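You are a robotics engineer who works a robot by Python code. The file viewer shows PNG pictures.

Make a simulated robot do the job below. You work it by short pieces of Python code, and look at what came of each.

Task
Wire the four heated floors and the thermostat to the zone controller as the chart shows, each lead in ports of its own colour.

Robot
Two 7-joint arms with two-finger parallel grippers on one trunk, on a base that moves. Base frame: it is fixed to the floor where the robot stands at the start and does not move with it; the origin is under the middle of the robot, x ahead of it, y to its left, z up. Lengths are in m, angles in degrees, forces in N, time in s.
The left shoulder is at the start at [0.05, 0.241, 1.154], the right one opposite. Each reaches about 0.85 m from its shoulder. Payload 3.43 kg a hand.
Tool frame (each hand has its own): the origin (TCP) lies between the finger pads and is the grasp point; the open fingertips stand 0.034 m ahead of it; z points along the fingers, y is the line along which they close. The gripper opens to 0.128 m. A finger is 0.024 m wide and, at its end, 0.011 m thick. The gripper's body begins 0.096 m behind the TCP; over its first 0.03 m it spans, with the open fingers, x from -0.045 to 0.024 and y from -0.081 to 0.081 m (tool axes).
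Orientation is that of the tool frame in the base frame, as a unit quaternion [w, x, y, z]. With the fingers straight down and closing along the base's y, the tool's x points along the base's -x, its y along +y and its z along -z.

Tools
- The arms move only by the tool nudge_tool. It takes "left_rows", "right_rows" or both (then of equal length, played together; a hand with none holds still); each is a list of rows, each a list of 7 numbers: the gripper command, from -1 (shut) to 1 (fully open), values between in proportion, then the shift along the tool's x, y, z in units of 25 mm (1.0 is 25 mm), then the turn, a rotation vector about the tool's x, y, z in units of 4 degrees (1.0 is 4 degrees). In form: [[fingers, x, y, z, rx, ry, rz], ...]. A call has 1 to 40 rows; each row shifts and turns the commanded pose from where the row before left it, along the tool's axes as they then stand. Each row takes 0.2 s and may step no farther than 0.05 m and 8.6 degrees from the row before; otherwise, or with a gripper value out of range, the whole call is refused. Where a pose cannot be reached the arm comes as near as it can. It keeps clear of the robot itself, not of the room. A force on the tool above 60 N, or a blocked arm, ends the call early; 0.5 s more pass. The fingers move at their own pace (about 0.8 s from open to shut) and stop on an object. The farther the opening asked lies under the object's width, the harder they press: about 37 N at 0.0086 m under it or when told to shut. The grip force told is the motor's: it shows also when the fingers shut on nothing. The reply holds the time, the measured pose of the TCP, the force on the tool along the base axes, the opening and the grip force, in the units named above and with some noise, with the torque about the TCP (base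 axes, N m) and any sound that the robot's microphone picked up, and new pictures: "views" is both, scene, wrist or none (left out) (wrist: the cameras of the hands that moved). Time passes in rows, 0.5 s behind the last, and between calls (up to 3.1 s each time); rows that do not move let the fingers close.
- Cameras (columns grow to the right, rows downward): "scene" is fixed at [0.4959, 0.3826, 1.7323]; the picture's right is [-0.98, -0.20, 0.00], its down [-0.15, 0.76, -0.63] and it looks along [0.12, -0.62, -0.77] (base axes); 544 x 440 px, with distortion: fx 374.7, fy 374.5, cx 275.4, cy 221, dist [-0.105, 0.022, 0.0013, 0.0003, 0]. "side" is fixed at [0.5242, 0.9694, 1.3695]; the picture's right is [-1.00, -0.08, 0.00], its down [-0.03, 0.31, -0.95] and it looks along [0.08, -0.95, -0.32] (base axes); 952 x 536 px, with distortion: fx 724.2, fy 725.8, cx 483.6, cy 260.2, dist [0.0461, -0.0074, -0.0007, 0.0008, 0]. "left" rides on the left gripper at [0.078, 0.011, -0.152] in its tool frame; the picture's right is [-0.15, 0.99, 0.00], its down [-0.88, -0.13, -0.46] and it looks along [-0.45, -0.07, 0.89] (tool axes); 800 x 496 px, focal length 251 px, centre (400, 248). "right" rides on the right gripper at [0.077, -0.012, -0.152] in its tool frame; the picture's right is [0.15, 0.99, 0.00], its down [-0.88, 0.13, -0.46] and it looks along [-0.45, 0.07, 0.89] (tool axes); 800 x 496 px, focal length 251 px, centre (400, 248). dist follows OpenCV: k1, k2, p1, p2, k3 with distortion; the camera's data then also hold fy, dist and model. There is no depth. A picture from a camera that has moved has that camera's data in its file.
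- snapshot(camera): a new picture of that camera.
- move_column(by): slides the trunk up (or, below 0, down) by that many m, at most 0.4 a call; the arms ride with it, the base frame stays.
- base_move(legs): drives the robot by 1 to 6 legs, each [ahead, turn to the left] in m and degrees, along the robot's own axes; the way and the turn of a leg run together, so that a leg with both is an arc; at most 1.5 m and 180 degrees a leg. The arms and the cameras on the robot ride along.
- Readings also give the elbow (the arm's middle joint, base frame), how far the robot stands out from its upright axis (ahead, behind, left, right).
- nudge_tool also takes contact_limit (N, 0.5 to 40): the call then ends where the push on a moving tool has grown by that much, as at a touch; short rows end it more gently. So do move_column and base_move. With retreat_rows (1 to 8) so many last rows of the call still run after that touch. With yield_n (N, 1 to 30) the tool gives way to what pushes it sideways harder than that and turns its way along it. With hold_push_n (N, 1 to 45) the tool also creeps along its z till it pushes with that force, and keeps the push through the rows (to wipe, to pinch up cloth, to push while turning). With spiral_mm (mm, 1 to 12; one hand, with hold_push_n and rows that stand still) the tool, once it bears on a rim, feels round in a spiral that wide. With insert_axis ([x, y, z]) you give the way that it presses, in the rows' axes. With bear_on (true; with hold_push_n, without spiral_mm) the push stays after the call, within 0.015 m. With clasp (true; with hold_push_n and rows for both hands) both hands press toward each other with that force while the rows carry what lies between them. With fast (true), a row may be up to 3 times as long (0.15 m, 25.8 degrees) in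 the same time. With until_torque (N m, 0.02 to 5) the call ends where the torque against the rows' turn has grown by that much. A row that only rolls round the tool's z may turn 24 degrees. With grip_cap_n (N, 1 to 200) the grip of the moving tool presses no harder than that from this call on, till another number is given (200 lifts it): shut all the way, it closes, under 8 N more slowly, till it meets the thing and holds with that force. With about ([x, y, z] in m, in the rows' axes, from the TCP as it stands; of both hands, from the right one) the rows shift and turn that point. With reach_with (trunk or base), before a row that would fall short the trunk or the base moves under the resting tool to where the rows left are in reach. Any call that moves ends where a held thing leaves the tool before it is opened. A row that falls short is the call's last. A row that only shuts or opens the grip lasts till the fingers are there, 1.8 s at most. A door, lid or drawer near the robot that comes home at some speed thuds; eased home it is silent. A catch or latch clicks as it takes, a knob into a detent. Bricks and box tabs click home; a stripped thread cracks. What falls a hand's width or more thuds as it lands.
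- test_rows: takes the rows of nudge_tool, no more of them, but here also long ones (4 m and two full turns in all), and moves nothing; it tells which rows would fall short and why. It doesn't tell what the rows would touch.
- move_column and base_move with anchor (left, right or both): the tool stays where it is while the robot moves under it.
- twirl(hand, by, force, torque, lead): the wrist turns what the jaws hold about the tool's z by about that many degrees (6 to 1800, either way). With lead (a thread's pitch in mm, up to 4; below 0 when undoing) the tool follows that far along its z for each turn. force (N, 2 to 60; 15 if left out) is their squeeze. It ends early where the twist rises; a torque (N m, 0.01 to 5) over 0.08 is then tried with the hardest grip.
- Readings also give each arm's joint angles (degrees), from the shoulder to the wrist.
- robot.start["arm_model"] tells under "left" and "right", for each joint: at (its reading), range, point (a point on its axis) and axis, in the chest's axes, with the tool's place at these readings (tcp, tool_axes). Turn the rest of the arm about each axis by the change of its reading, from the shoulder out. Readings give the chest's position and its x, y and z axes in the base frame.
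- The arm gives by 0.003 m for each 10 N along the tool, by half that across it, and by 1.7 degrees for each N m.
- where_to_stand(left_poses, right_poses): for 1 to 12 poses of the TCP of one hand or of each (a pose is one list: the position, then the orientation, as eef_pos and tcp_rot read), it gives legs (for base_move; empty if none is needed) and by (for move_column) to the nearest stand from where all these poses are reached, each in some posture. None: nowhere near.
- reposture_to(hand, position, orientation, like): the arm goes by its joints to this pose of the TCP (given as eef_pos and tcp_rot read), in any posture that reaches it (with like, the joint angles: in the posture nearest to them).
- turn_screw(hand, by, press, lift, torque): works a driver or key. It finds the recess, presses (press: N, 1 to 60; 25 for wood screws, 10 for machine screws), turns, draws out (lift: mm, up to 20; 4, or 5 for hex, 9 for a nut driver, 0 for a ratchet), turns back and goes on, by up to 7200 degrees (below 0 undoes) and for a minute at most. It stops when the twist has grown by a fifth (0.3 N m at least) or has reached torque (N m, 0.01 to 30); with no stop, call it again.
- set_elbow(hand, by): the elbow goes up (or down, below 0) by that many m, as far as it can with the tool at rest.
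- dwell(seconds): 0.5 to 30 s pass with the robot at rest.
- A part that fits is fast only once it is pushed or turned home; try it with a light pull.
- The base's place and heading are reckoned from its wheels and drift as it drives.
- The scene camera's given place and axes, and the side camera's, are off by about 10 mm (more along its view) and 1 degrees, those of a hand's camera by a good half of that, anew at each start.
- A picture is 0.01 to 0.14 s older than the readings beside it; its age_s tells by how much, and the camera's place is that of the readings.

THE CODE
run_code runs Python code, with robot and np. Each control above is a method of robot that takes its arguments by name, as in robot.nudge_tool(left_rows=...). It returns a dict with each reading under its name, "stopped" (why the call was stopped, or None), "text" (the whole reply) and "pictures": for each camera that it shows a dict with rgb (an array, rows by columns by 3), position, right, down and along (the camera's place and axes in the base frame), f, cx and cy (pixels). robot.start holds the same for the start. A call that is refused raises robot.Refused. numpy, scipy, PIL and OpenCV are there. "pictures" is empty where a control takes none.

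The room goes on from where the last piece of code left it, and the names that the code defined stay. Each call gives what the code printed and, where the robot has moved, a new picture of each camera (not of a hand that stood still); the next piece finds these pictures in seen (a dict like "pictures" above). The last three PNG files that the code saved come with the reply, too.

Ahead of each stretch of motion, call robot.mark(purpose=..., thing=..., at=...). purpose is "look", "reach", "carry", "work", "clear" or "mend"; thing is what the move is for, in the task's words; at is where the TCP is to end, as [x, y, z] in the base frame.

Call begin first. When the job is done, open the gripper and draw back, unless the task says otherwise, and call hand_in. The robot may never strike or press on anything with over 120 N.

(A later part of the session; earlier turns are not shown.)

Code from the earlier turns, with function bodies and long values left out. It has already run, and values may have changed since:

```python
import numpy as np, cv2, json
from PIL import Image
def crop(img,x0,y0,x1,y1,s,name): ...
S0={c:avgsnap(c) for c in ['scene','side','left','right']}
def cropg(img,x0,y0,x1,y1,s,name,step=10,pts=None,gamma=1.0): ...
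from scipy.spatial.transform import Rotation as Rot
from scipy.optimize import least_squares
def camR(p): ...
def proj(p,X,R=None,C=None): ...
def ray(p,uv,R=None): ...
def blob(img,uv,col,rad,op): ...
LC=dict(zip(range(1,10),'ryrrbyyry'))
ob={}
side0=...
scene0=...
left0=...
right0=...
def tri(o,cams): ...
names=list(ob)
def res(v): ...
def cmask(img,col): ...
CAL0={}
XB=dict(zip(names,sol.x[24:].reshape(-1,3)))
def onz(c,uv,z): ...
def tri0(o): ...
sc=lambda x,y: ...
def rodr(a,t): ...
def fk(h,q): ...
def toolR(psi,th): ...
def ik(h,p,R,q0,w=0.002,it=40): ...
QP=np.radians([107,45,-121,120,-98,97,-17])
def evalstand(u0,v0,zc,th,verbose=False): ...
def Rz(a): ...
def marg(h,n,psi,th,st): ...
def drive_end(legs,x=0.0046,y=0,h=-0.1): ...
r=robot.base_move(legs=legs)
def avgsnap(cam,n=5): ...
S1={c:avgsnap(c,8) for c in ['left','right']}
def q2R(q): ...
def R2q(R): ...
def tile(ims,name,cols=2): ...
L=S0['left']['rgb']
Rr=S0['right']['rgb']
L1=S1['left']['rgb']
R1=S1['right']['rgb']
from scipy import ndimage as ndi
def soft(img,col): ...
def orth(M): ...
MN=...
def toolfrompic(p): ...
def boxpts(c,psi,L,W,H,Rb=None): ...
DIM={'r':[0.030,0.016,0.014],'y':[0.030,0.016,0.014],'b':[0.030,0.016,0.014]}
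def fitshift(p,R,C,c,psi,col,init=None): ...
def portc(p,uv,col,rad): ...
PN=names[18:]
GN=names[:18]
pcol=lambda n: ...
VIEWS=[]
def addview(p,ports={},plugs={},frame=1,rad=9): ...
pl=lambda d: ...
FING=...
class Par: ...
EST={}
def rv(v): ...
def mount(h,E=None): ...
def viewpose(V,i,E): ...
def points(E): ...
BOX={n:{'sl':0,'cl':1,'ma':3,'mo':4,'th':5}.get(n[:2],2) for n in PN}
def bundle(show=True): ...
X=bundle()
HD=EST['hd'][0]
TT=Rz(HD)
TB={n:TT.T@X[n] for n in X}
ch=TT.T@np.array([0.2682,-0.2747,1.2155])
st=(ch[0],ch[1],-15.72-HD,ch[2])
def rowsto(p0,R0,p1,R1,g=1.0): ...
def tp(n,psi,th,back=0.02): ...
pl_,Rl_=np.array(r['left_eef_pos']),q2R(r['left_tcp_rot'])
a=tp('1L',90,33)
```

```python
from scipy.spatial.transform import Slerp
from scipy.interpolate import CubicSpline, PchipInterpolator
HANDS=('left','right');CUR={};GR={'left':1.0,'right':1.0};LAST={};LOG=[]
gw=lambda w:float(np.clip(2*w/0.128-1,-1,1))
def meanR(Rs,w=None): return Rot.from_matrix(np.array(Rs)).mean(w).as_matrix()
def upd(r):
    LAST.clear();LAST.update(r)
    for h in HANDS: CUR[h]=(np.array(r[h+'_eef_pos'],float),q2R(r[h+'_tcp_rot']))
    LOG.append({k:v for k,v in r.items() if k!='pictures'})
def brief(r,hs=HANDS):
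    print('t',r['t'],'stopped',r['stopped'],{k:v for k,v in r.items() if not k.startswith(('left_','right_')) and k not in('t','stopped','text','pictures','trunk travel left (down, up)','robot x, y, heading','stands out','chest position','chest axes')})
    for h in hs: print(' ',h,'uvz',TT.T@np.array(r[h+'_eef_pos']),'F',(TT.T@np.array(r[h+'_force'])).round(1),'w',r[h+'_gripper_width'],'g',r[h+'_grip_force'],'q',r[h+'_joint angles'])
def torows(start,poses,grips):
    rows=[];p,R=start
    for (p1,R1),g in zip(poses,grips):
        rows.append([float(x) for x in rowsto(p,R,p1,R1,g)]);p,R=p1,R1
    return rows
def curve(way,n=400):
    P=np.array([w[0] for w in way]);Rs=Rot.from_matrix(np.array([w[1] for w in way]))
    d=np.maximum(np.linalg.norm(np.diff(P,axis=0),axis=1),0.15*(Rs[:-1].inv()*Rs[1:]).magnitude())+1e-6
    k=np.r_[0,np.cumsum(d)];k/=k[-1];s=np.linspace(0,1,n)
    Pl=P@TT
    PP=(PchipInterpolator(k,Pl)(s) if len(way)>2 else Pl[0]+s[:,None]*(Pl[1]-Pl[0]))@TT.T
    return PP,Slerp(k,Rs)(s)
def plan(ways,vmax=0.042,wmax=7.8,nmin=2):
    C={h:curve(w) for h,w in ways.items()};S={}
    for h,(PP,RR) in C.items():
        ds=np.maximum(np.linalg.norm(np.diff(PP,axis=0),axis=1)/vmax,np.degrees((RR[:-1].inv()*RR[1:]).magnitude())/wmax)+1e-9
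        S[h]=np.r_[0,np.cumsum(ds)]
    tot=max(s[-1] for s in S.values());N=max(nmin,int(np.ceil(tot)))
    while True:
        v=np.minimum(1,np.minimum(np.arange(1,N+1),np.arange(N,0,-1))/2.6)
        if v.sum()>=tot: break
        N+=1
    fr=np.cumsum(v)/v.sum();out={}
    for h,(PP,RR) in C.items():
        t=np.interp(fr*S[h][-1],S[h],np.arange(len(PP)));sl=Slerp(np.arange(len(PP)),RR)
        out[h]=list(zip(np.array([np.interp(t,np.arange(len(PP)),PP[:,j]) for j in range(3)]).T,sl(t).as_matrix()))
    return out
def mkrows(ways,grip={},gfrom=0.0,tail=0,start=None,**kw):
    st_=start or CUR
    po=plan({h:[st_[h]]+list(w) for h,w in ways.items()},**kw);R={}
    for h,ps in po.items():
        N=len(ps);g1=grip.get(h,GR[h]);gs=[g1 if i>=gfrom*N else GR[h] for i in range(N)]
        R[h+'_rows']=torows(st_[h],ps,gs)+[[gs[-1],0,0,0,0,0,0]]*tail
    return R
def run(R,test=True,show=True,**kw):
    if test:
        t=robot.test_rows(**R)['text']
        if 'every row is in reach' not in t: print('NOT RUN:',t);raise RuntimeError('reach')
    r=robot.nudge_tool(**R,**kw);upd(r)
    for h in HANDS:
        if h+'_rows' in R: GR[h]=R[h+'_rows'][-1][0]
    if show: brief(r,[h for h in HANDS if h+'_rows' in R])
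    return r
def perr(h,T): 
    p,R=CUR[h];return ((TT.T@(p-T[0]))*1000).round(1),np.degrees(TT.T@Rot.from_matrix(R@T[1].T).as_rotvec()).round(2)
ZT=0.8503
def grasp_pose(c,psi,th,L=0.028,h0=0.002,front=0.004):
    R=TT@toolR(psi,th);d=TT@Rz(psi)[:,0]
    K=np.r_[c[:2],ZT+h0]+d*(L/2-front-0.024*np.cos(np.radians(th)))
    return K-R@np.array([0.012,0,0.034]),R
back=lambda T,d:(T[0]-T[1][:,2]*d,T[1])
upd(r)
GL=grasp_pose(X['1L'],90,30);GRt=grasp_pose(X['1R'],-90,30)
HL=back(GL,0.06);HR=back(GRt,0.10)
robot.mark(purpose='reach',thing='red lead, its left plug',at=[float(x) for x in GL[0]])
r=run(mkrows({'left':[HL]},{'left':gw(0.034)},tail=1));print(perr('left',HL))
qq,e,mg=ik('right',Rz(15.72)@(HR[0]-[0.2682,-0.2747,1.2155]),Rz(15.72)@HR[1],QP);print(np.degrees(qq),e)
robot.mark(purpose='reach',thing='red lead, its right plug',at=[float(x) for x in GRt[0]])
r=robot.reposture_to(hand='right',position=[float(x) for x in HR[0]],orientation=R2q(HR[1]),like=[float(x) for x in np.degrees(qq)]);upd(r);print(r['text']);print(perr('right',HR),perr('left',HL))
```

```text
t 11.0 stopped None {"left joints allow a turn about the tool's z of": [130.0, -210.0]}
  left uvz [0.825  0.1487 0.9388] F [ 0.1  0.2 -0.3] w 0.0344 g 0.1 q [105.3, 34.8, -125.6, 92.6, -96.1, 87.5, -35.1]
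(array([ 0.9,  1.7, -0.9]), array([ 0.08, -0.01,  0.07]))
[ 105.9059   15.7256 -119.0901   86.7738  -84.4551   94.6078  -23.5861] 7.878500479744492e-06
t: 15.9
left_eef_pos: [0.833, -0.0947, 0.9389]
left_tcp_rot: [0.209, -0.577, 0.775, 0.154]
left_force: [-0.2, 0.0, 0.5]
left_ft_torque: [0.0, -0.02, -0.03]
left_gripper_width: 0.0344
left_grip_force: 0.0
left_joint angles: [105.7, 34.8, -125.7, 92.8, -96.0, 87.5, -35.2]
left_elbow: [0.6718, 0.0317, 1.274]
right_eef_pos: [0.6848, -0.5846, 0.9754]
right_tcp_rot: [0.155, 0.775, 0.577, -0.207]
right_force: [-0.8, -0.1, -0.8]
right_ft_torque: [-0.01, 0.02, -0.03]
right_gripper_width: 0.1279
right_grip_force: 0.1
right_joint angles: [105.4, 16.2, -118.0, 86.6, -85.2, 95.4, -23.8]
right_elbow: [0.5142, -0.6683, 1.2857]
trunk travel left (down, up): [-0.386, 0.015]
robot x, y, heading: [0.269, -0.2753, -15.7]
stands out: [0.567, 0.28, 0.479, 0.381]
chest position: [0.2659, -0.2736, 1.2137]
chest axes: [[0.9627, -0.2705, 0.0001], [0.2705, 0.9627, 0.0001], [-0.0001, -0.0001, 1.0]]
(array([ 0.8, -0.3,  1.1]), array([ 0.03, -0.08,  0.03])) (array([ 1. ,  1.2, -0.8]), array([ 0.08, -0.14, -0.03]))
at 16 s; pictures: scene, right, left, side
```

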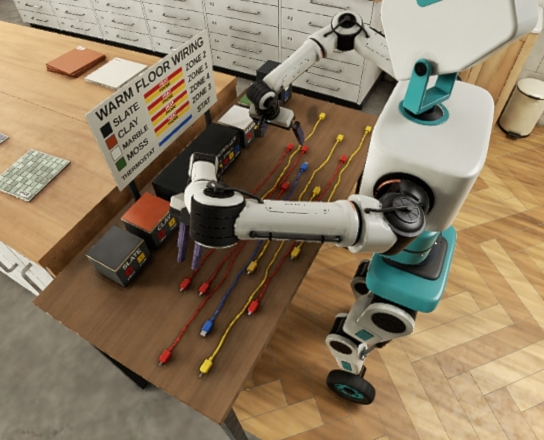

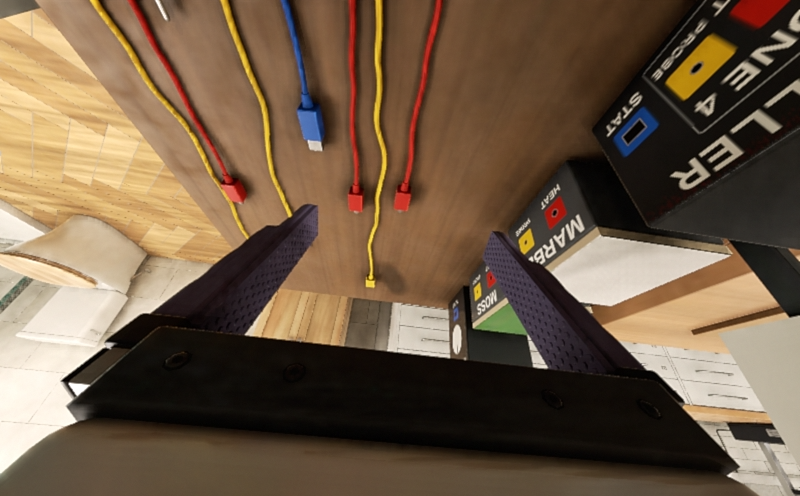

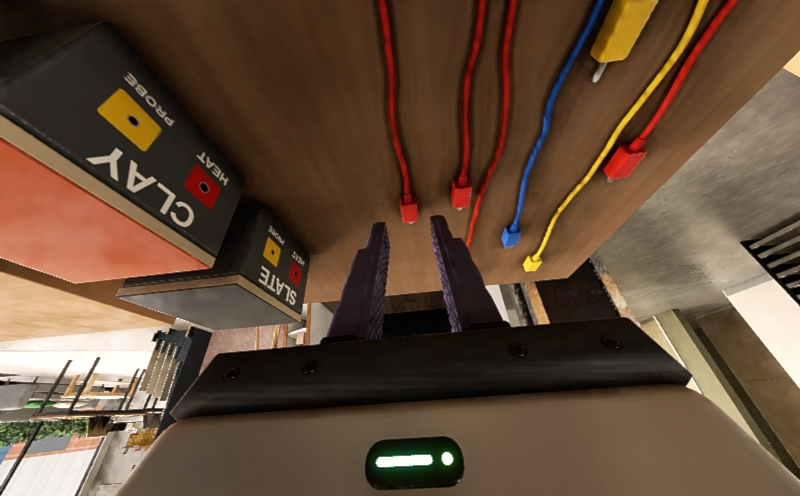

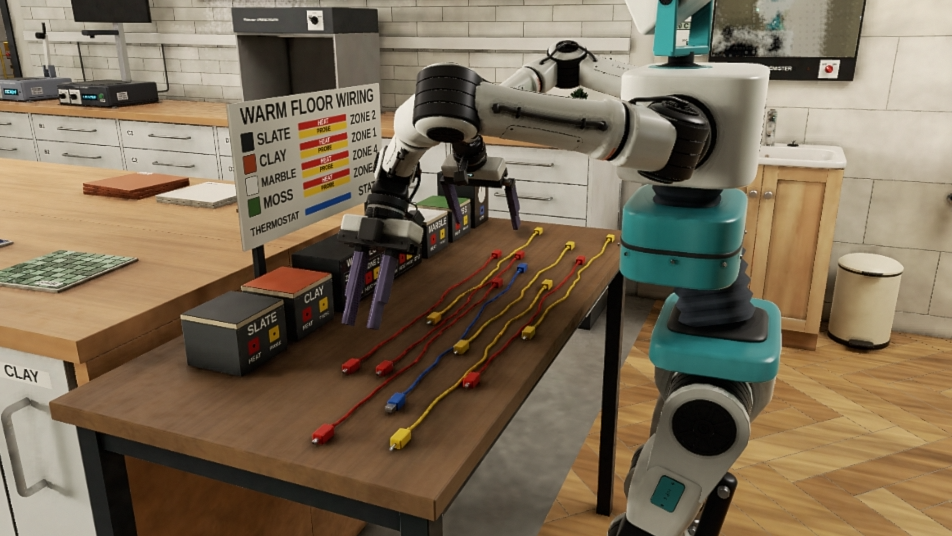

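```python
def snap(h,n=4):
    p=avgsnap(h,n);Rt,pt=toolfrompic(p);p['tool']=(meanR([Rt,CUR[h][1]]),(pt+CUR[h][0])/2)
    print(h,'pic-reading',((pt-CUR[h][0])*1000).round(1),np.degrees(Rot.from_matrix(Rt@CUR[h][1].T).as_rotvec()).round(2))
    return p
def campose(p):
    if p['cam'] in HANDS:
        Rt,pt=p['tool'];Rm,tm=mount(p['cam']);return Rt@Rm,pt+Rt@tm
    return viewpose(dict(p=p,frame=0),-1,EST)
def P2(p,Xw): return proj(p,Xw,*campose(p))
S2={h:snap(h) for h in HANDS}
def vis(p,Xs):
    R,C=campose(p);Xs=np.atleast_2d(Xs);return proj(p,Xs[((Xs-C)@R)[:,2]>0.02],R,C)
allX=np.array([X[n] for n in X])
cropg(S2['left']['rgb'],380,0,680,280,4.5,'a.png',pts=vis(S2['left'],allX),gamma=0.8)
cropg(S2['left']['rgb'],70,60,420,320,4,'b.png',pts=vis(S2['left'],allX),gamma=0.8)
cropg(S2['right']['rgb'],200,20,780,330,2.6,'c.png',step=20,pts=vis(S2['right'],allX),gamma=0.8)
```

```text
left pic-reading [-1.3  0.6  1.1] [ 0.06 -0.05  0.14]
right pic-reading [-1.   0.2  0.7] [ 0.   -0.01 -0.12]
at 16 s; pictures: a.png, b.png, c.png
```

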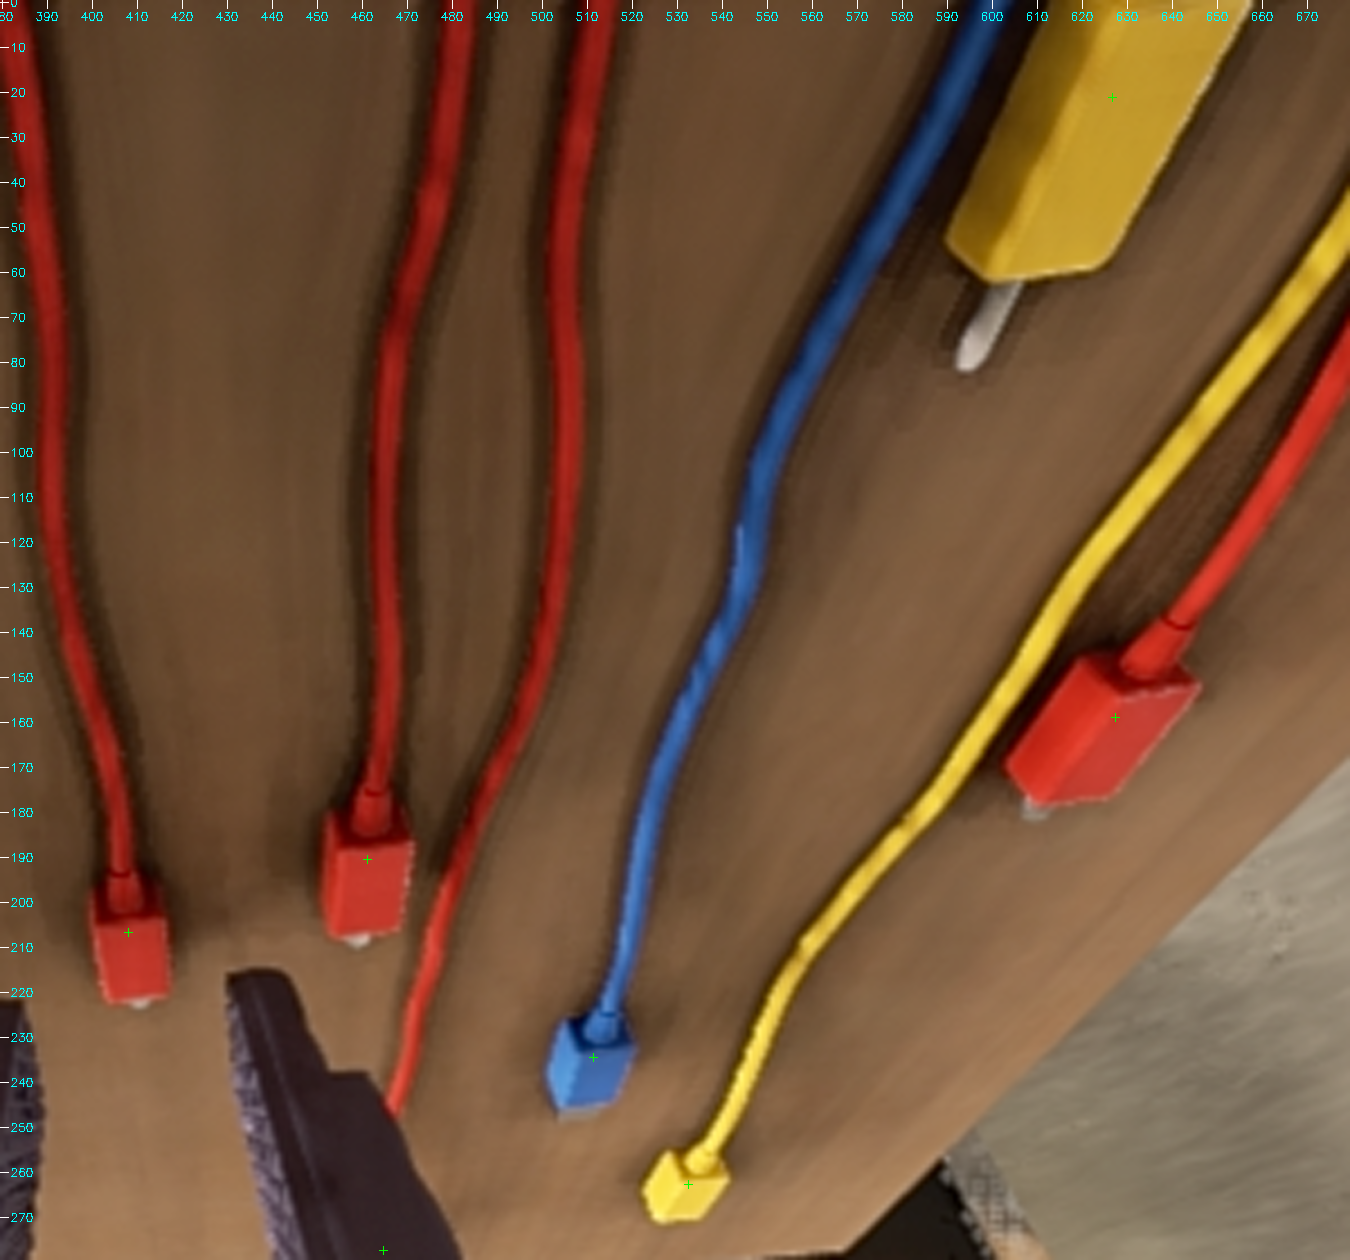

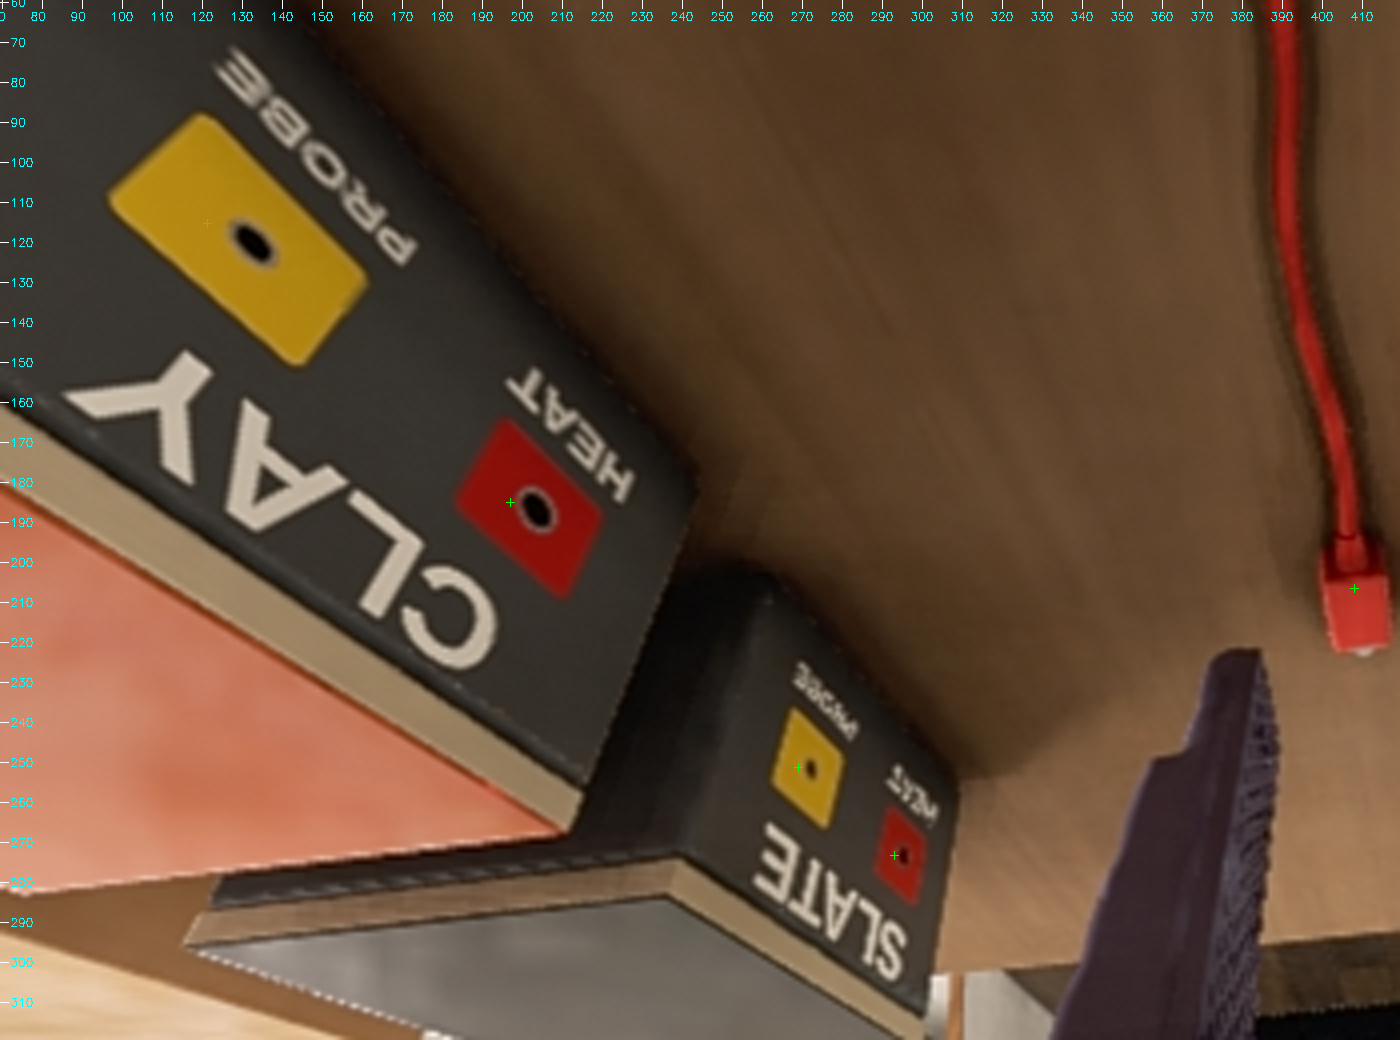

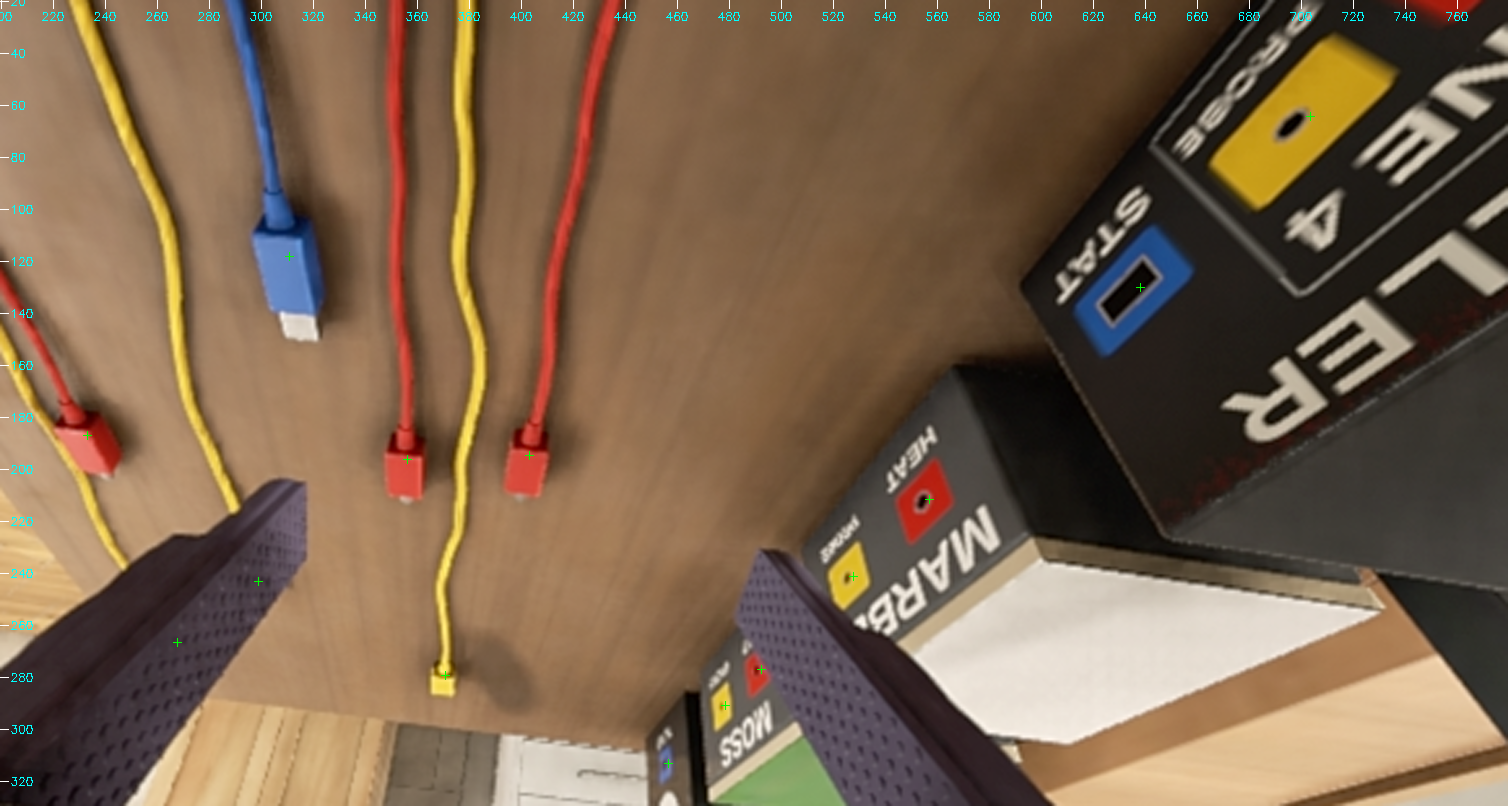

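```python
def portm(p,n,R,C,Xc,half=0.02,ret=False):
    col=pcol(n);px=0.0002;g=np.arange(-half,half+1e-9,px);A,B=np.meshgrid(g,g)
    Vv=Rz(EST['hd'][0])[:,1];W=Xc+A.reshape(-1,1)*(-Vv)+B.reshape(-1,1)*np.array([0,0,-1.])
    if ((W-C)@R)[:,2].min()<0.02: return None
    uv=proj(p,W,R,C).astype(np.float32);im=cv2.remap(p['rgb'].astype(np.float32),uv[:,0].reshape(A.shape),uv[:,1].reshape(A.shape),cv2.INTER_LINEAR)
    r_,g_,b=im[...,0],im[...,1],im[...,2]
    a={'r':r_-1.6*g_,'y':np.minimum(r_,1.3*g_)-1.2*b,'b':b-1.1*r_}[col];k=len(g)//2
    pk=np.percentile(a[k-50:k+50,k-50:k+50],75)
    if pk<20: return None
    m=ndi.binary_fill_holes(a>0.5*pk).astype(np.uint8)
    nn,l,st_,c=cv2.connectedComponentsWithStats(m)
    if nn<2: return None
    j=1+np.argmax(st_[1:,4]);cc=c[j]*px-half;yy,xx=np.nonzero(l==j)
    Xm=Xc-cc[0]*Vv-np.array([0,0,cc[1]]);size=np.array([xx.std(),yy.std()])*np.sqrt(12)*px
    out=(proj(p,Xm,R,C)[0],size,cc)
    return out+(im.astype(np.uint8),) if ret else out
ims=[]
for h,ns in(('left',['clP','clH','slP','slH']),('right',['4P','ST','maH','maP','moP','th'])):
    for n in ns:
        o=portm(S2[h],n,*campose(S2[h]),X[n],ret=True);print(h,n,o[:3]);ims.append(o[3])
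tile(ims,'a.png',5)
def soft(img,col):
    f=img.astype(np.float32)+6; r,g,b=f[...,0],f[...,1],f[...,2]
    if col=='r': a=((r-g)/(r+g)-0.28)/(0.52-0.28)
    if col=='y': a=np.minimum(((g-b)/(g+b)-0.22)/(0.42-0.22),(g/r-0.66)/0.12)
    if col=='b': a=((b-r)/(b+r)+0.05)/(0.36)
    return np.clip(a,0,1)
mk=lambda p:(np.dstack([soft(p['rgb'],c) for c in 'ryb'])*255).astype(np.uint8)
tile([cropg(mk(S2['left']),380,0,680,280,2.5,None,20),cropg(mk(S2['right']),200,20,480,300,2.5,None,20)],'b.png')
tile([cropg(S2['left']['rgb'],595,130,655,190,10,None,5),cropg(S2['right']['rgb'],280,88,345,155,9,None,5),cropg(S2['left']['rgb'],395,165,480,230,8,None,5),cropg(S2['right']['rgb'],340,170,420,220,8,None,5)],'c.png')
```

```text
left clP (array([132.4709, 120.5061]), array([0.024 , 0.0223]), array([-0.0044,  0.0026]))
left clH (array([203.2042, 187.0943]), array([0.0236, 0.0216]), array([-0.0043,  0.0024]))
left slP (array([271.9974, 251.8574]), array([0.0245, 0.0223]), array([-0.0042,  0.0021]))
left slH (array([295.0305, 273.5145]), array([0.0231, 0.0213]), array([-0.0039,  0.0019]))
right 4P (array([696.1911,  67.9854]), array([0.0241, 0.0224]), array([0.0025, 0.002 ]))
right ST (array([633.476 , 131.9174]), array([0.024 , 0.0226]), array([0.0025, 0.002 ]))
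right maH (array([554.4271, 212.5497]), array([0.0235, 0.0214]), array([0.0032, 0.0017]))
right maP (array([525.6774, 241.537 ]), array([0.0242, 0.0223]), array([0.0033, 0.0019]))
right moP (array([477.0427, 291.318 ]), array([0.0262, 0.0225]), array([0.0058, 0.0015]))
right th (array([455.7475, 313.1408]), array([0.0219, 0.0232]), array([0.0051, 0.0014]))
at 16 s; pictures: a.png, b.png, c.png
```

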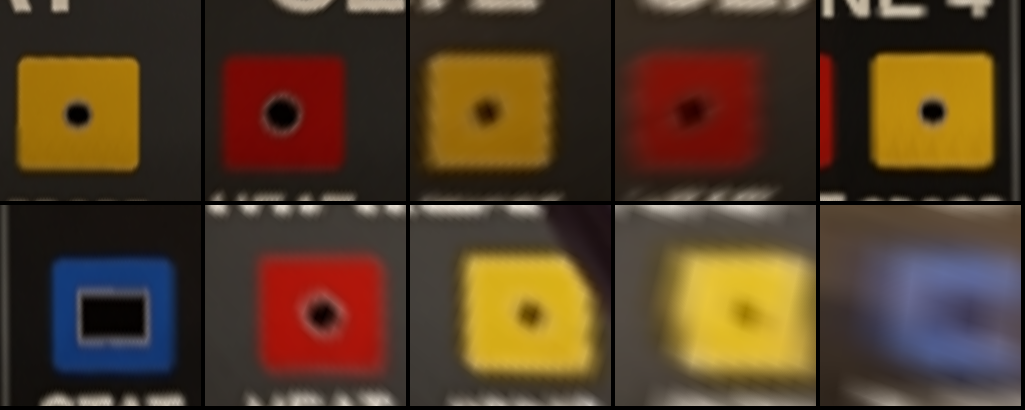

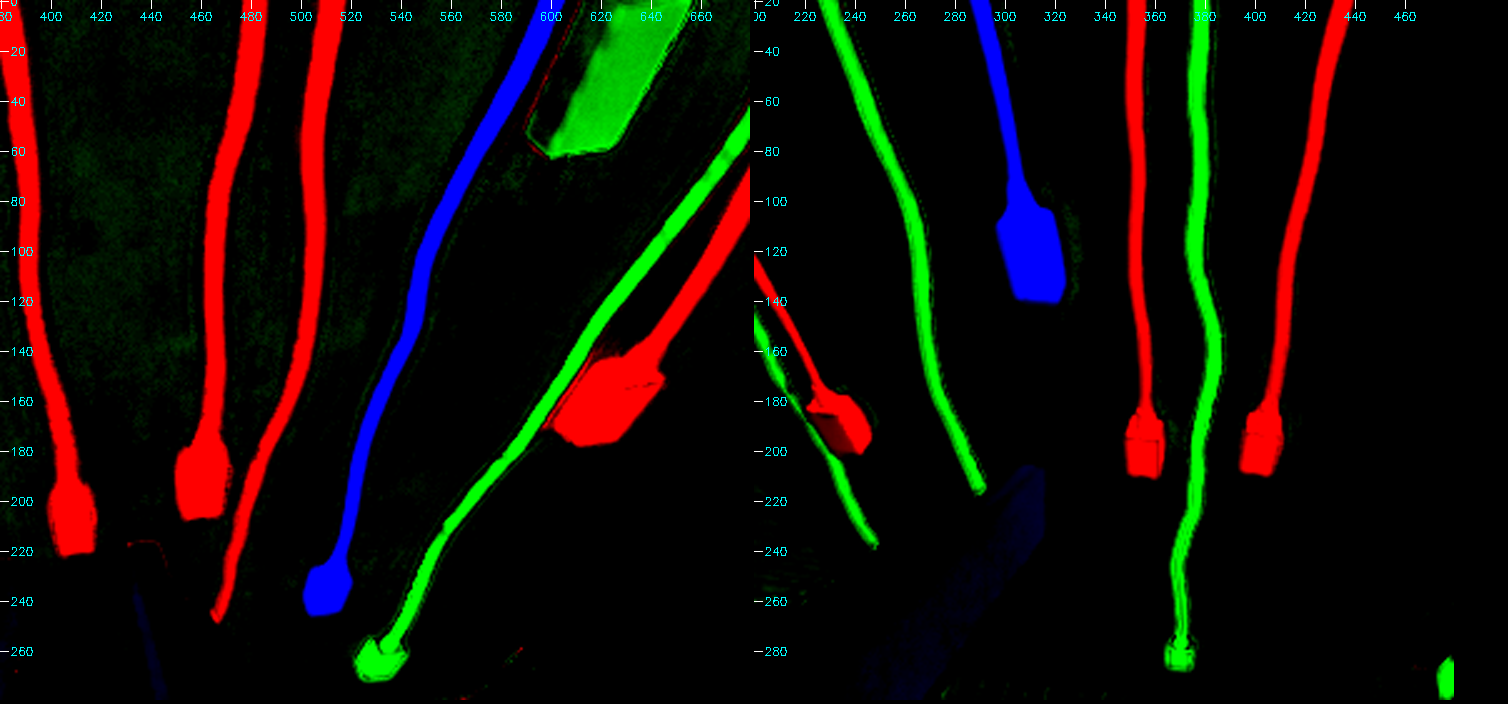

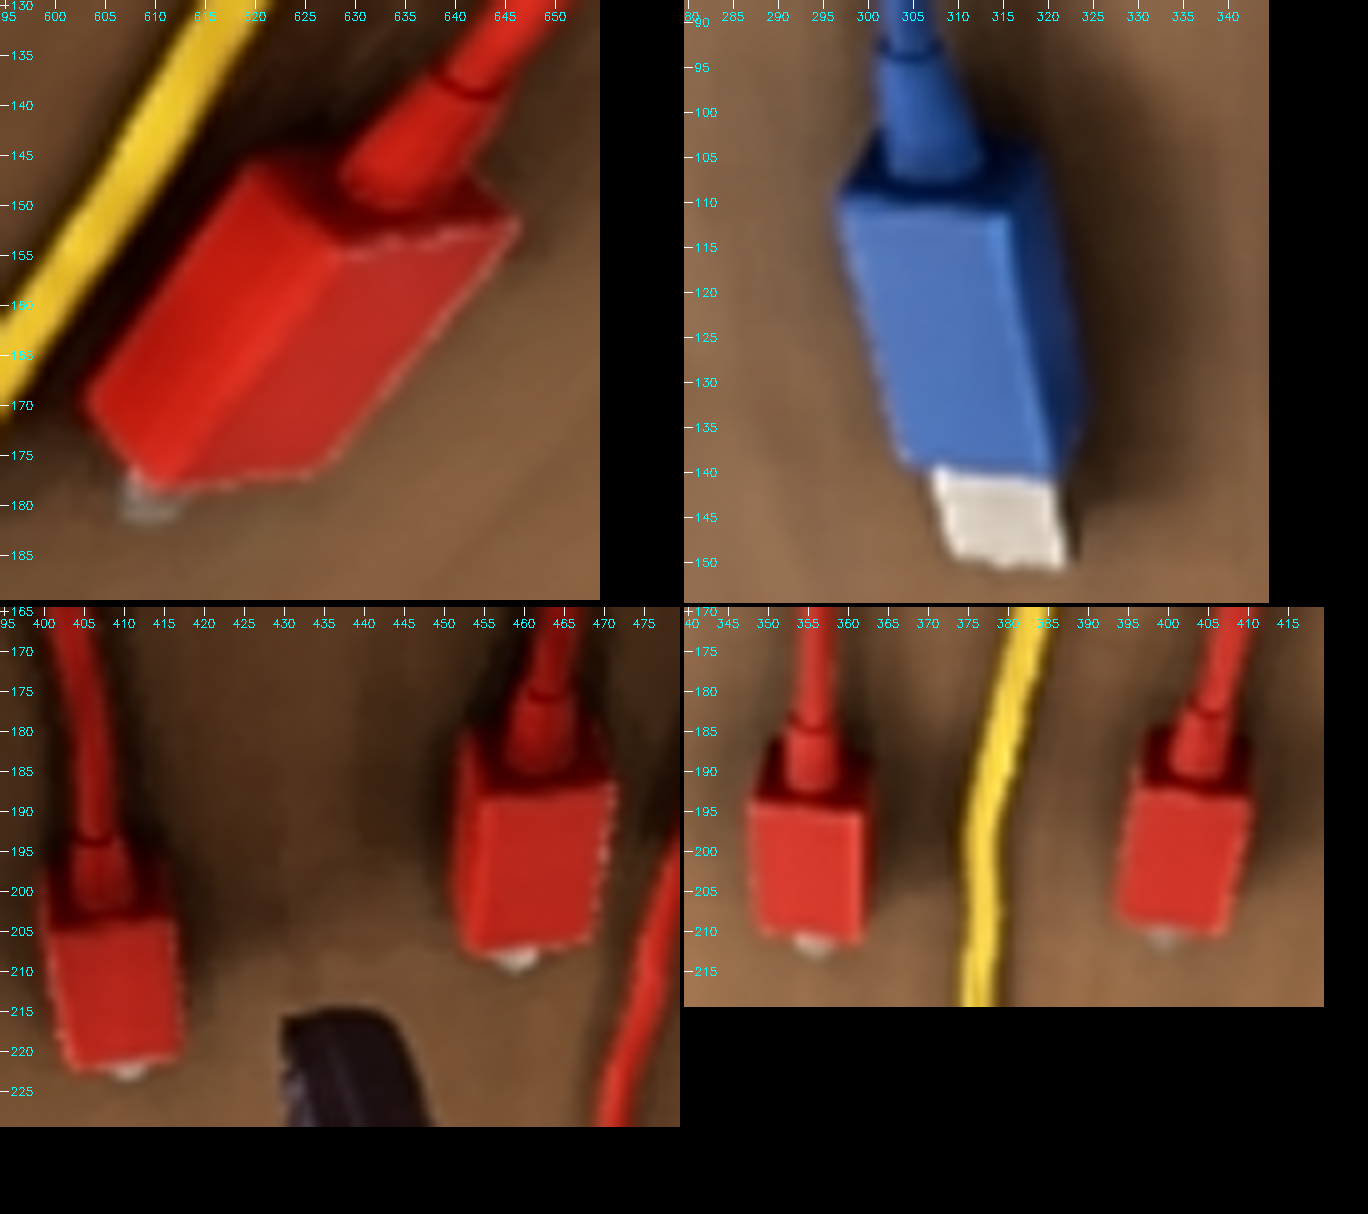

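```python
GW=1.5
def bundle(show=True,last=4):
    P=Par();g=lambda k,d:EST.get(k,d)
    for h in HANDS: P.add('he'+h,g('he'+h,np.zeros(6)))
    for c in('side','scene'): P.add('fx'+c,g('fx'+c,np.zeros(6)))
    for k in('odo','hd','pu','pdu','pv','pz','g','gz','fg'): P.add(k,EST[k])
    for i,V in enumerate(VIEWS):
        if V['p']['cam'] in HANDS: P.add(f'v{i}',g(f'v{i}',np.zeros(6)))
    def f(x,det=False):
        E={k:x[s] for k,s in P.d.items()};X=points(E);out=[]
        for i,V in enumerate(VIEWS):
            R,C=viewpose(V,i,E);ns=list(V['o']);Xs=np.array([X[n] for n in ns])
            e=proj(V['p'],Xs,R,C)-np.array([V['o'][n] for n in ns])
            sg=np.array([0.2 if n in PN else GW for n in ns]);sg=np.hypot(sg,0.0001*V['p']['f']/((Xs-C)@R)[:,2])
            out.append((e/sg[:,None]).ravel())
            if f'v{i}' in E:
                k=0.7 if 'tool' in V else 1
                out+= [E[f'v{i}'][:3]/np.radians(0.1*k),E[f'v{i}'][3:]/(0.0005*k)]
            if det and i>=len(VIEWS)-last:
                ep=e[[n in PN for n in ns]]
                if len(ep): print(i,V['p']['cam'],len(ep),'rms',np.sqrt((ep**2).mean()).round(2),'max',np.abs(ep).max().round(2),(E[f'v{i}']*[57.3,57.3,57.3,1e3,1e3,1e3]).round(2) if f'v{i}' in E else '')
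        for h in FING:
            Rm,tm=mount(h,E);Xf=np.array([a for a,b in FING[h]]);Xf=Xf+np.sign(Xf)*E['fg']
            e=proj(S1[h],Xf,Rm,tm)-np.array([b for a,b in FING[h]]);out.append(e.ravel()/0.35)
            if det: print(h,'fing',e.ravel().round(1))
            out+=[E['he'+h][:3]/np.radians(0.6),E['he'+h][3:]/0.007]
        for c in('side','scene'): out+=[E['fx'+c][:3]/np.radians(1),E['fx'+c][3:]/0.012]
        out+=[E['odo']/[0.015,0.015,1.5],E['pdu']/0.0003,E['fg']/[0.001,0.0003,0.0005]]
        return np.concatenate(out)
    so=least_squares(f,np.array(P.x),loss='soft_l1',x_scale='jac')
    EST.update({k:so.x[s] for k,s in P.d.items()})
    if show:
        sd=np.sqrt(np.diag(np.linalg.pinv(so.jac.T@so.jac)));f(so.x,True)
        for k in('heleft','heright','hd','pu','pz','fg'): print(k,EST[k],'+-',sd[P.d[k]][:6])
        print('pv',EST['pv'],EST['pdu'])
    return points(EST)
def addports(p,ns=None,quiet=False):
    R,C=campose(p);o={}
    for n in (ns or PN):
        uv=proj(p,X[n],R,C)[0]
        if ((X[n]-C)@R)[2]<0.03 or not(15<uv[0]<785 and 15<uv[1]<480): continue
        m=portm(p,n,R,C,X[n],half=0.019)
        if m is None: continue
        if abs(m[1][0]-0.0238)<0.0011 and abs(m[1][1]-0.0221)<0.0012: o[n]=m[0]
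    if not quiet: print(p['cam'],'ports',list(o))
    if o: VIEWS.append(dict(p=p,o=o,frame=1,tool=p['tool']))
for h in HANDS: addports(S2[h])
FING['left']+=[((0.012,0.0172,0.034),(430.0,215.6)),((0.012,-0.0172,0.034),(384.3,221.6))]
X=bundle(last=10)
def fitbox(p,top,bot={},z=None,dims=None,psi0=90):
    # top corners in order rear-left, rear-right, front-right, front-left of the picture
    R,C=campose(p);z=EST['pz'][0]-0.04 if z is None else z
    d=ray(p,np.mean(top,0),R)[0];c0=C+d*(z+0.014-C[2])/d[2]
    def f(v):
        L,W,H=v[3:6];Rb=TT@Rz(v[2]);cs=np.array([[-L/2,-W/2,H],[-L/2,W/2,H],[L/2,W/2,H],[L/2,-W/2,H]])
        o=np.r_[v[:2],z];e=[(proj(p,o+cs@Rb.T,R,C)-top).ravel()]
        for k,uv in bot.items(): e.append(proj(p,o+Rb@(cs[k]*[1,1,0]),R,C)[0]-uv)
        e.append((v[3:6]-(dims or [0.028,0.015,0.014]))/([0.0002]*3 if dims else [0.1,0.1,0.1 if bot else 0.0001]))
        return np.concatenate(e)
    so=least_squares(f,np.r_[c0[:2],psi0,0.028,0.015,0.014],x_scale=[.001,.001,1,.001,.001,.001])
    return so.x,np.sqrt(np.mean(so.fun**2))
for n,h,top,bot in [('8L','left',[(628.3,155.2),(646.6,151.8),(626.3,176.8),(609.6,178.8)],{0:(619.5,145.8),3:(602.6,169.8)}),
  ('5R','right',[(296.3,109.3),(315.8,111.3),(321,141.3),(303.8,139.3)],{1:(319,103.7),2:(324.3,133.5)}),
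  ('1L','left',[(400,204.6),(416.3,203.2),(417.6,221),(403.2,222.6)],{}),('3L','left',[(454.7,187.8),(471.8,186.3),(468.6,206.3),(453.3,207.8)],{0:(452,180)}),
  ('3R','right',[(347.4,193.7),(361.8,194.9),(361.8,211.7),(348.6,210.6)],{}),('1R','right',[(396.2,192),(410.6,193.2),(406.8,210.7),(393.2,209.4)],{})]:
    v,e=fitbox(S2[h],np.array(top),bot,psi0=90 if n[1]=='L' else -90);print(n,(TT.T@np.r_[v[:2],0])[:2],v[2:],round(e,2),'bundle',TT.T@X[n])
```

```text
left ports ['slH', 'slP', 'clH', 'clP']
right ports ['4P', 'ST', 'maH', 'maP']
0 side 18 rms 0.07 max 0.19 
1 scene 18 rms 0.12 max 0.46 
2 left 3 rms 0.03 max 0.05 [-0.02 -0.    0.    0.01  0.01  0.01]
4 left 11 rms 0.08 max 0.16 [ 0.04 -0.01 -0.01  0.07  0.11 -0.07]
5 right 12 rms 0.07 max 0.12 [ 0.02 -0.   -0.07 -0.05 -0.23 -0.04]
6 left 4 rms 0.04 max 0.07 [ 0.   -0.01  0.01 -0.02 -0.05  0.15]
7 right 4 rms 0.07 max 0.16 [ 0.    0.01  0.02  0.01  0.1  -0.11]
left fing [-0.  -0.1  0.   0.3 -0.1  0.4 -0.1 -0.3  0.1  0.   0.1 -0.3]
right fing [ 0.2 -0.1 -0.1  0.3 -0.   0.1  0.1 -0.2]
heleft [ 0.0122 -0.0074 -0.0137  0.0058 -0.0052 -0.0018] +- [0.0016 0.0016 0.0016 0.0004 0.0004 0.0006]
heright [ 0.0058 -0.0016 -0.002  -0.002  -0.0021  0.0107] +- [0.0017 0.0019 0.0016 0.0005 0.0004 0.0006]
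hd [-16.6978] +- [0.068]
pu [0.9657] +- [0.0006]
pz [0.8903] +- [0.0007]
fg [-0.0002  0.0011 -0.0002] +- [0.0001 0.0002 0.0005]
pv [ 0.2498  0.2001  0.1104  0.0606 -0.0272 -0.0585 -0.0969 -0.1286 -0.1672 -0.1988 -0.2371 -0.2689 -0.307  -0.3901 -0.44   -0.5305 -0.5805 -0.6908] [ 0.0001 -0.0001  0.     -0.     -0.0001  0.    ]
8L [0.6285 0.1709] [90.3655  0.0266  0.0147  0.0127] 0.26 bundle [0.6288 0.1701 0.8582]
5R [ 0.7326 -0.3613] [-88.0054   0.027    0.0154   0.0121] 0.17 bundle [ 0.7329 -0.3584  0.8582]
1L [0.8235 0.1965] [89.2837  0.0282  0.0157  0.014 ] 0.13 bundle [0.8232 0.1966 0.8582]
3L [0.7708 0.186 ] [90.3618  0.0278  0.0158  0.0112] 0.25 bundle [0.771  0.1828 0.8582]
3R [ 0.7699 -0.4476] [-89.2901   0.0281   0.0157   0.014 ] 0.24 bundle [ 0.7697 -0.4445  0.8582]
1R [ 0.8223 -0.4342] [-89.4899   0.0282   0.0156   0.014 ] 0.25 bundle [ 0.8217 -0.431   0.8582]
at 16 s; pictures: none, as the robot has not moved
```

```python
HD=EST['hd'][0];TT=Rz(HD);TB={n:TT.T@X[n] for n in X};UP=EST['pu'][0];ZP=EST['pz'][0]
def rect(p,O,A,B,a0,a1,b0,b1,px,gamma=0.6):
    R,C=campose(p);a,b=np.meshgrid(np.arange(a0,a1,px),np.arange(b1,b0,-px))
    W=O+a.reshape(-1,1)*A+b.reshape(-1,1)*B;uv=proj(p,W,R,C).astype(np.float32)
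    im=cv2.remap(p['rgb'],uv[:,0].reshape(a.shape),uv[:,1].reshape(a.shape),cv2.INTER_CUBIC)
    return np.ascontiguousarray((255*(im/255.)**gamma).astype(np.uint8))
ims=[]
for h,n in(('left','clH'),('right','ST'),('right','maH')):
    im=rect(S2[h],X[n],-TT[:,1],np.array([0,0,1.]),-0.03,0.03,-0.055,0.02,0.00015,0.5)
    for z in np.arange(-0.05,0.02,0.005):
        y=int((0.02-z)/0.00015);cv2.line(im,(0,y),(25,y),(0,255,0),1);cv2.putText(im,f'{z*1000:.0f}',(28,y+4),0,0.4,(0,255,255),1)
    ims.append(im)
tile(ims,'a.png',3)
def edgefit(p,c,psi,L,W,ztop,free='xyp',rng=2.5,it=4,H=0.012,draw=None):
    R,C=campose(p);img=cv2.GaussianBlur(p['rgb'].astype(np.float32),(0,0),0.5)
    v=np.array([c[0],c[1],psi,L,W,ztop],float);idx=[i for i,k in enumerate('xypLWz') if k in free]
    def samples(v):
        Rb=TT@Rz(v[2]);cs=np.array([[-1,-1,0],[-1,1,0],[1,1,0],[1,-1,0]])*[v[3]/2,v[4]/2,0];o=np.r_[v[:2],v[5]];t=np.linspace(0.15,0.85,8)[:,None]
        S=[];N=[]
        for k in range(4):
            a,b=o+Rb@cs[k],o+Rb@cs[(k+1)%4];uv=proj(p,a+t*(b-a),R,C);d=uv[-1]-uv[0];n=np.array([d[1],-d[0]])/np.linalg.norm(d)
            if n@(uv.mean(0)-proj(p,o,R,C)[0])<0:n=-n
            S.append(uv);N.append(np.tile(n,(8,1)))
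        return np.vstack(S),np.vstack(N)
    for k in range(it):
        S,N=samples(v);s=np.arange(-rng-0.5,rng+0.51,0.1);Q=S[:,None]+s[None,:,None]*N[:,None]
        pr=np.stack([ndi.map_coordinates(img[...,j],[Q[...,1],Q[...,0]],order=3,mode='nearest',prefilter=False) for j in range(3)],-1)
        G=np.linalg.norm(pr[:,10:]-pr[:,:-10],axis=-1);ss=s[5:-5];j=G.argmax(1);w=np.minimum(1,G.max(1)/40)*((j>0)&(j<len(ss)-1));Tg=S+ss[j][:,None]*N
        def f(x):
            u=v.copy();u[idx]=x;S2_,N2=samples(u);return np.r_[w*np.sum((S2_-Tg)*N2,1),(u[2]-psi)/30]
        so=least_squares(f,v[idx],loss='soft_l1',f_scale=0.3,x_scale=np.array([.001,.001,1,.001,.001,.001])[idx]);v[idx]=so.x;rng=max(1.2,rng*0.7)
    return v,np.sqrt(np.mean(so.fun**2)),samples(v)[0]
for c in S1: S1[c]['tool']=toolfrompic(S1[c])
def vpic(i):
    V=VIEWS[i];p=dict(V['p']);Rt,pt=V.get('tool') or toolfrompic(p);v=EST[f'v{i}'];p['tool']=(rv(v[:3])@Rt,pt+v[3:]);return p
for n,i1,i2 in(('1L',4,6),('3L',4,6),('8L',4,6),('5R',5,7),('3R',5,7),('1R',5,7)):
    psi=90 if n[1]=='L' else -90;c=X[n]+TT[:,1]*0.003*np.sign(psi)
    for z in (0.862,0.865):
        o=[edgefit(vpic(i),c,psi,0.028,0.0155,z,'xy' if i<6 else 'xypLW',rng=1.5 if i<6 else 3) for i in(i1,i2)]
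        print(n,z,[((TT.T@np.r_[a[0][:2],0])[:2],a[0][2:5],round(a[1],2)) for a in o])
```

```text
1L 0.862 [(array([0.8238, 0.1993]), array([90.    ,  0.028 ,  0.0155]), np.float64(0.23)), (array([0.8237, 0.1998]), array([89.8309,  0.027 ,  0.0166]), np.float64(0.23))]
1L 0.865 [(array([0.8225, 0.1973]), array([90.    ,  0.028 ,  0.0155]), np.float64(0.23)), (array([0.8236, 0.1963]), array([89.8288,  0.0266,  0.0163]), np.float64(0.24))]
3L 0.862 [(array([0.7714, 0.1859]), array([90.    ,  0.028 ,  0.0155]), np.float64(0.18)), (array([0.7718, 0.1864]), array([90.9432,  0.027 ,  0.0185]), np.float64(0.29))]
3L 0.865 [(array([0.7703, 0.1839]), array([90.    ,  0.028 ,  0.0155]), np.float64(0.18)), (array([0.7727, 0.1831]), array([90.743 ,  0.0265,  0.0182]), np.float64(0.29))]
8L 0.862 [(array([0.6275, 0.1714]), array([90.    ,  0.028 ,  0.0155]), np.float64(0.38)), (array([0.6263, 0.1718]), array([90.0778,  0.0282,  0.0139]), np.float64(0.14))]
8L 0.865 [(array([0.6276, 0.1749]), array([90.    ,  0.028 ,  0.0155]), np.float64(0.32)), (array([0.6299, 0.1778]), array([87.7446,  0.0261,  0.0131]), np.float64(0.09))]
5R 0.862 [(array([ 0.734 , -0.3601]), array([-90.    ,   0.028 ,   0.0155]), np.float64(0.3)), (array([ 0.7323, -0.3611]), array([-87.4181,   0.0269,   0.0156]), np.float64(0.17))]
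5R 0.865 [(array([ 0.7328, -0.3611]), array([-90.    ,   0.028 ,   0.0155]), np.float64(0.28)), (array([ 0.7334, -0.3591]), array([-87.3765,   0.0265,   0.0153]), np.float64(0.17))]
3R 0.862 [(array([ 0.7708, -0.4474]), array([-90.    ,   0.028 ,   0.0155]), np.float64(0.3)), (array([ 0.7694, -0.4491]), array([-90.1004,   0.0268,   0.0162]), np.float64(0.15))]
3R 0.865 [(array([ 0.7695, -0.4479]), array([-90.    ,   0.028 ,   0.0155]), np.float64(0.28)), (array([ 0.7701, -0.4457]), array([-90.0774,   0.0264,   0.016 ]), np.float64(0.16))]
1R 0.862 [(array([ 0.8232, -0.4335]), array([-90.    ,   0.028 ,   0.0155]), np.float64(0.22)), (array([ 0.8225, -0.4355]), array([-89.6175,   0.027 ,   0.0169]), np.float64(0.12))]
1R 0.865 [(array([ 0.8216, -0.4341]), array([-90.    ,   0.028 ,   0.0155]), np.float64(0.21)), (array([ 0.8223, -0.4324]), array([-89.6187,   0.0266,   0.0166]), np.float64(0.12))]
at 16 s; pictures: a.png
```

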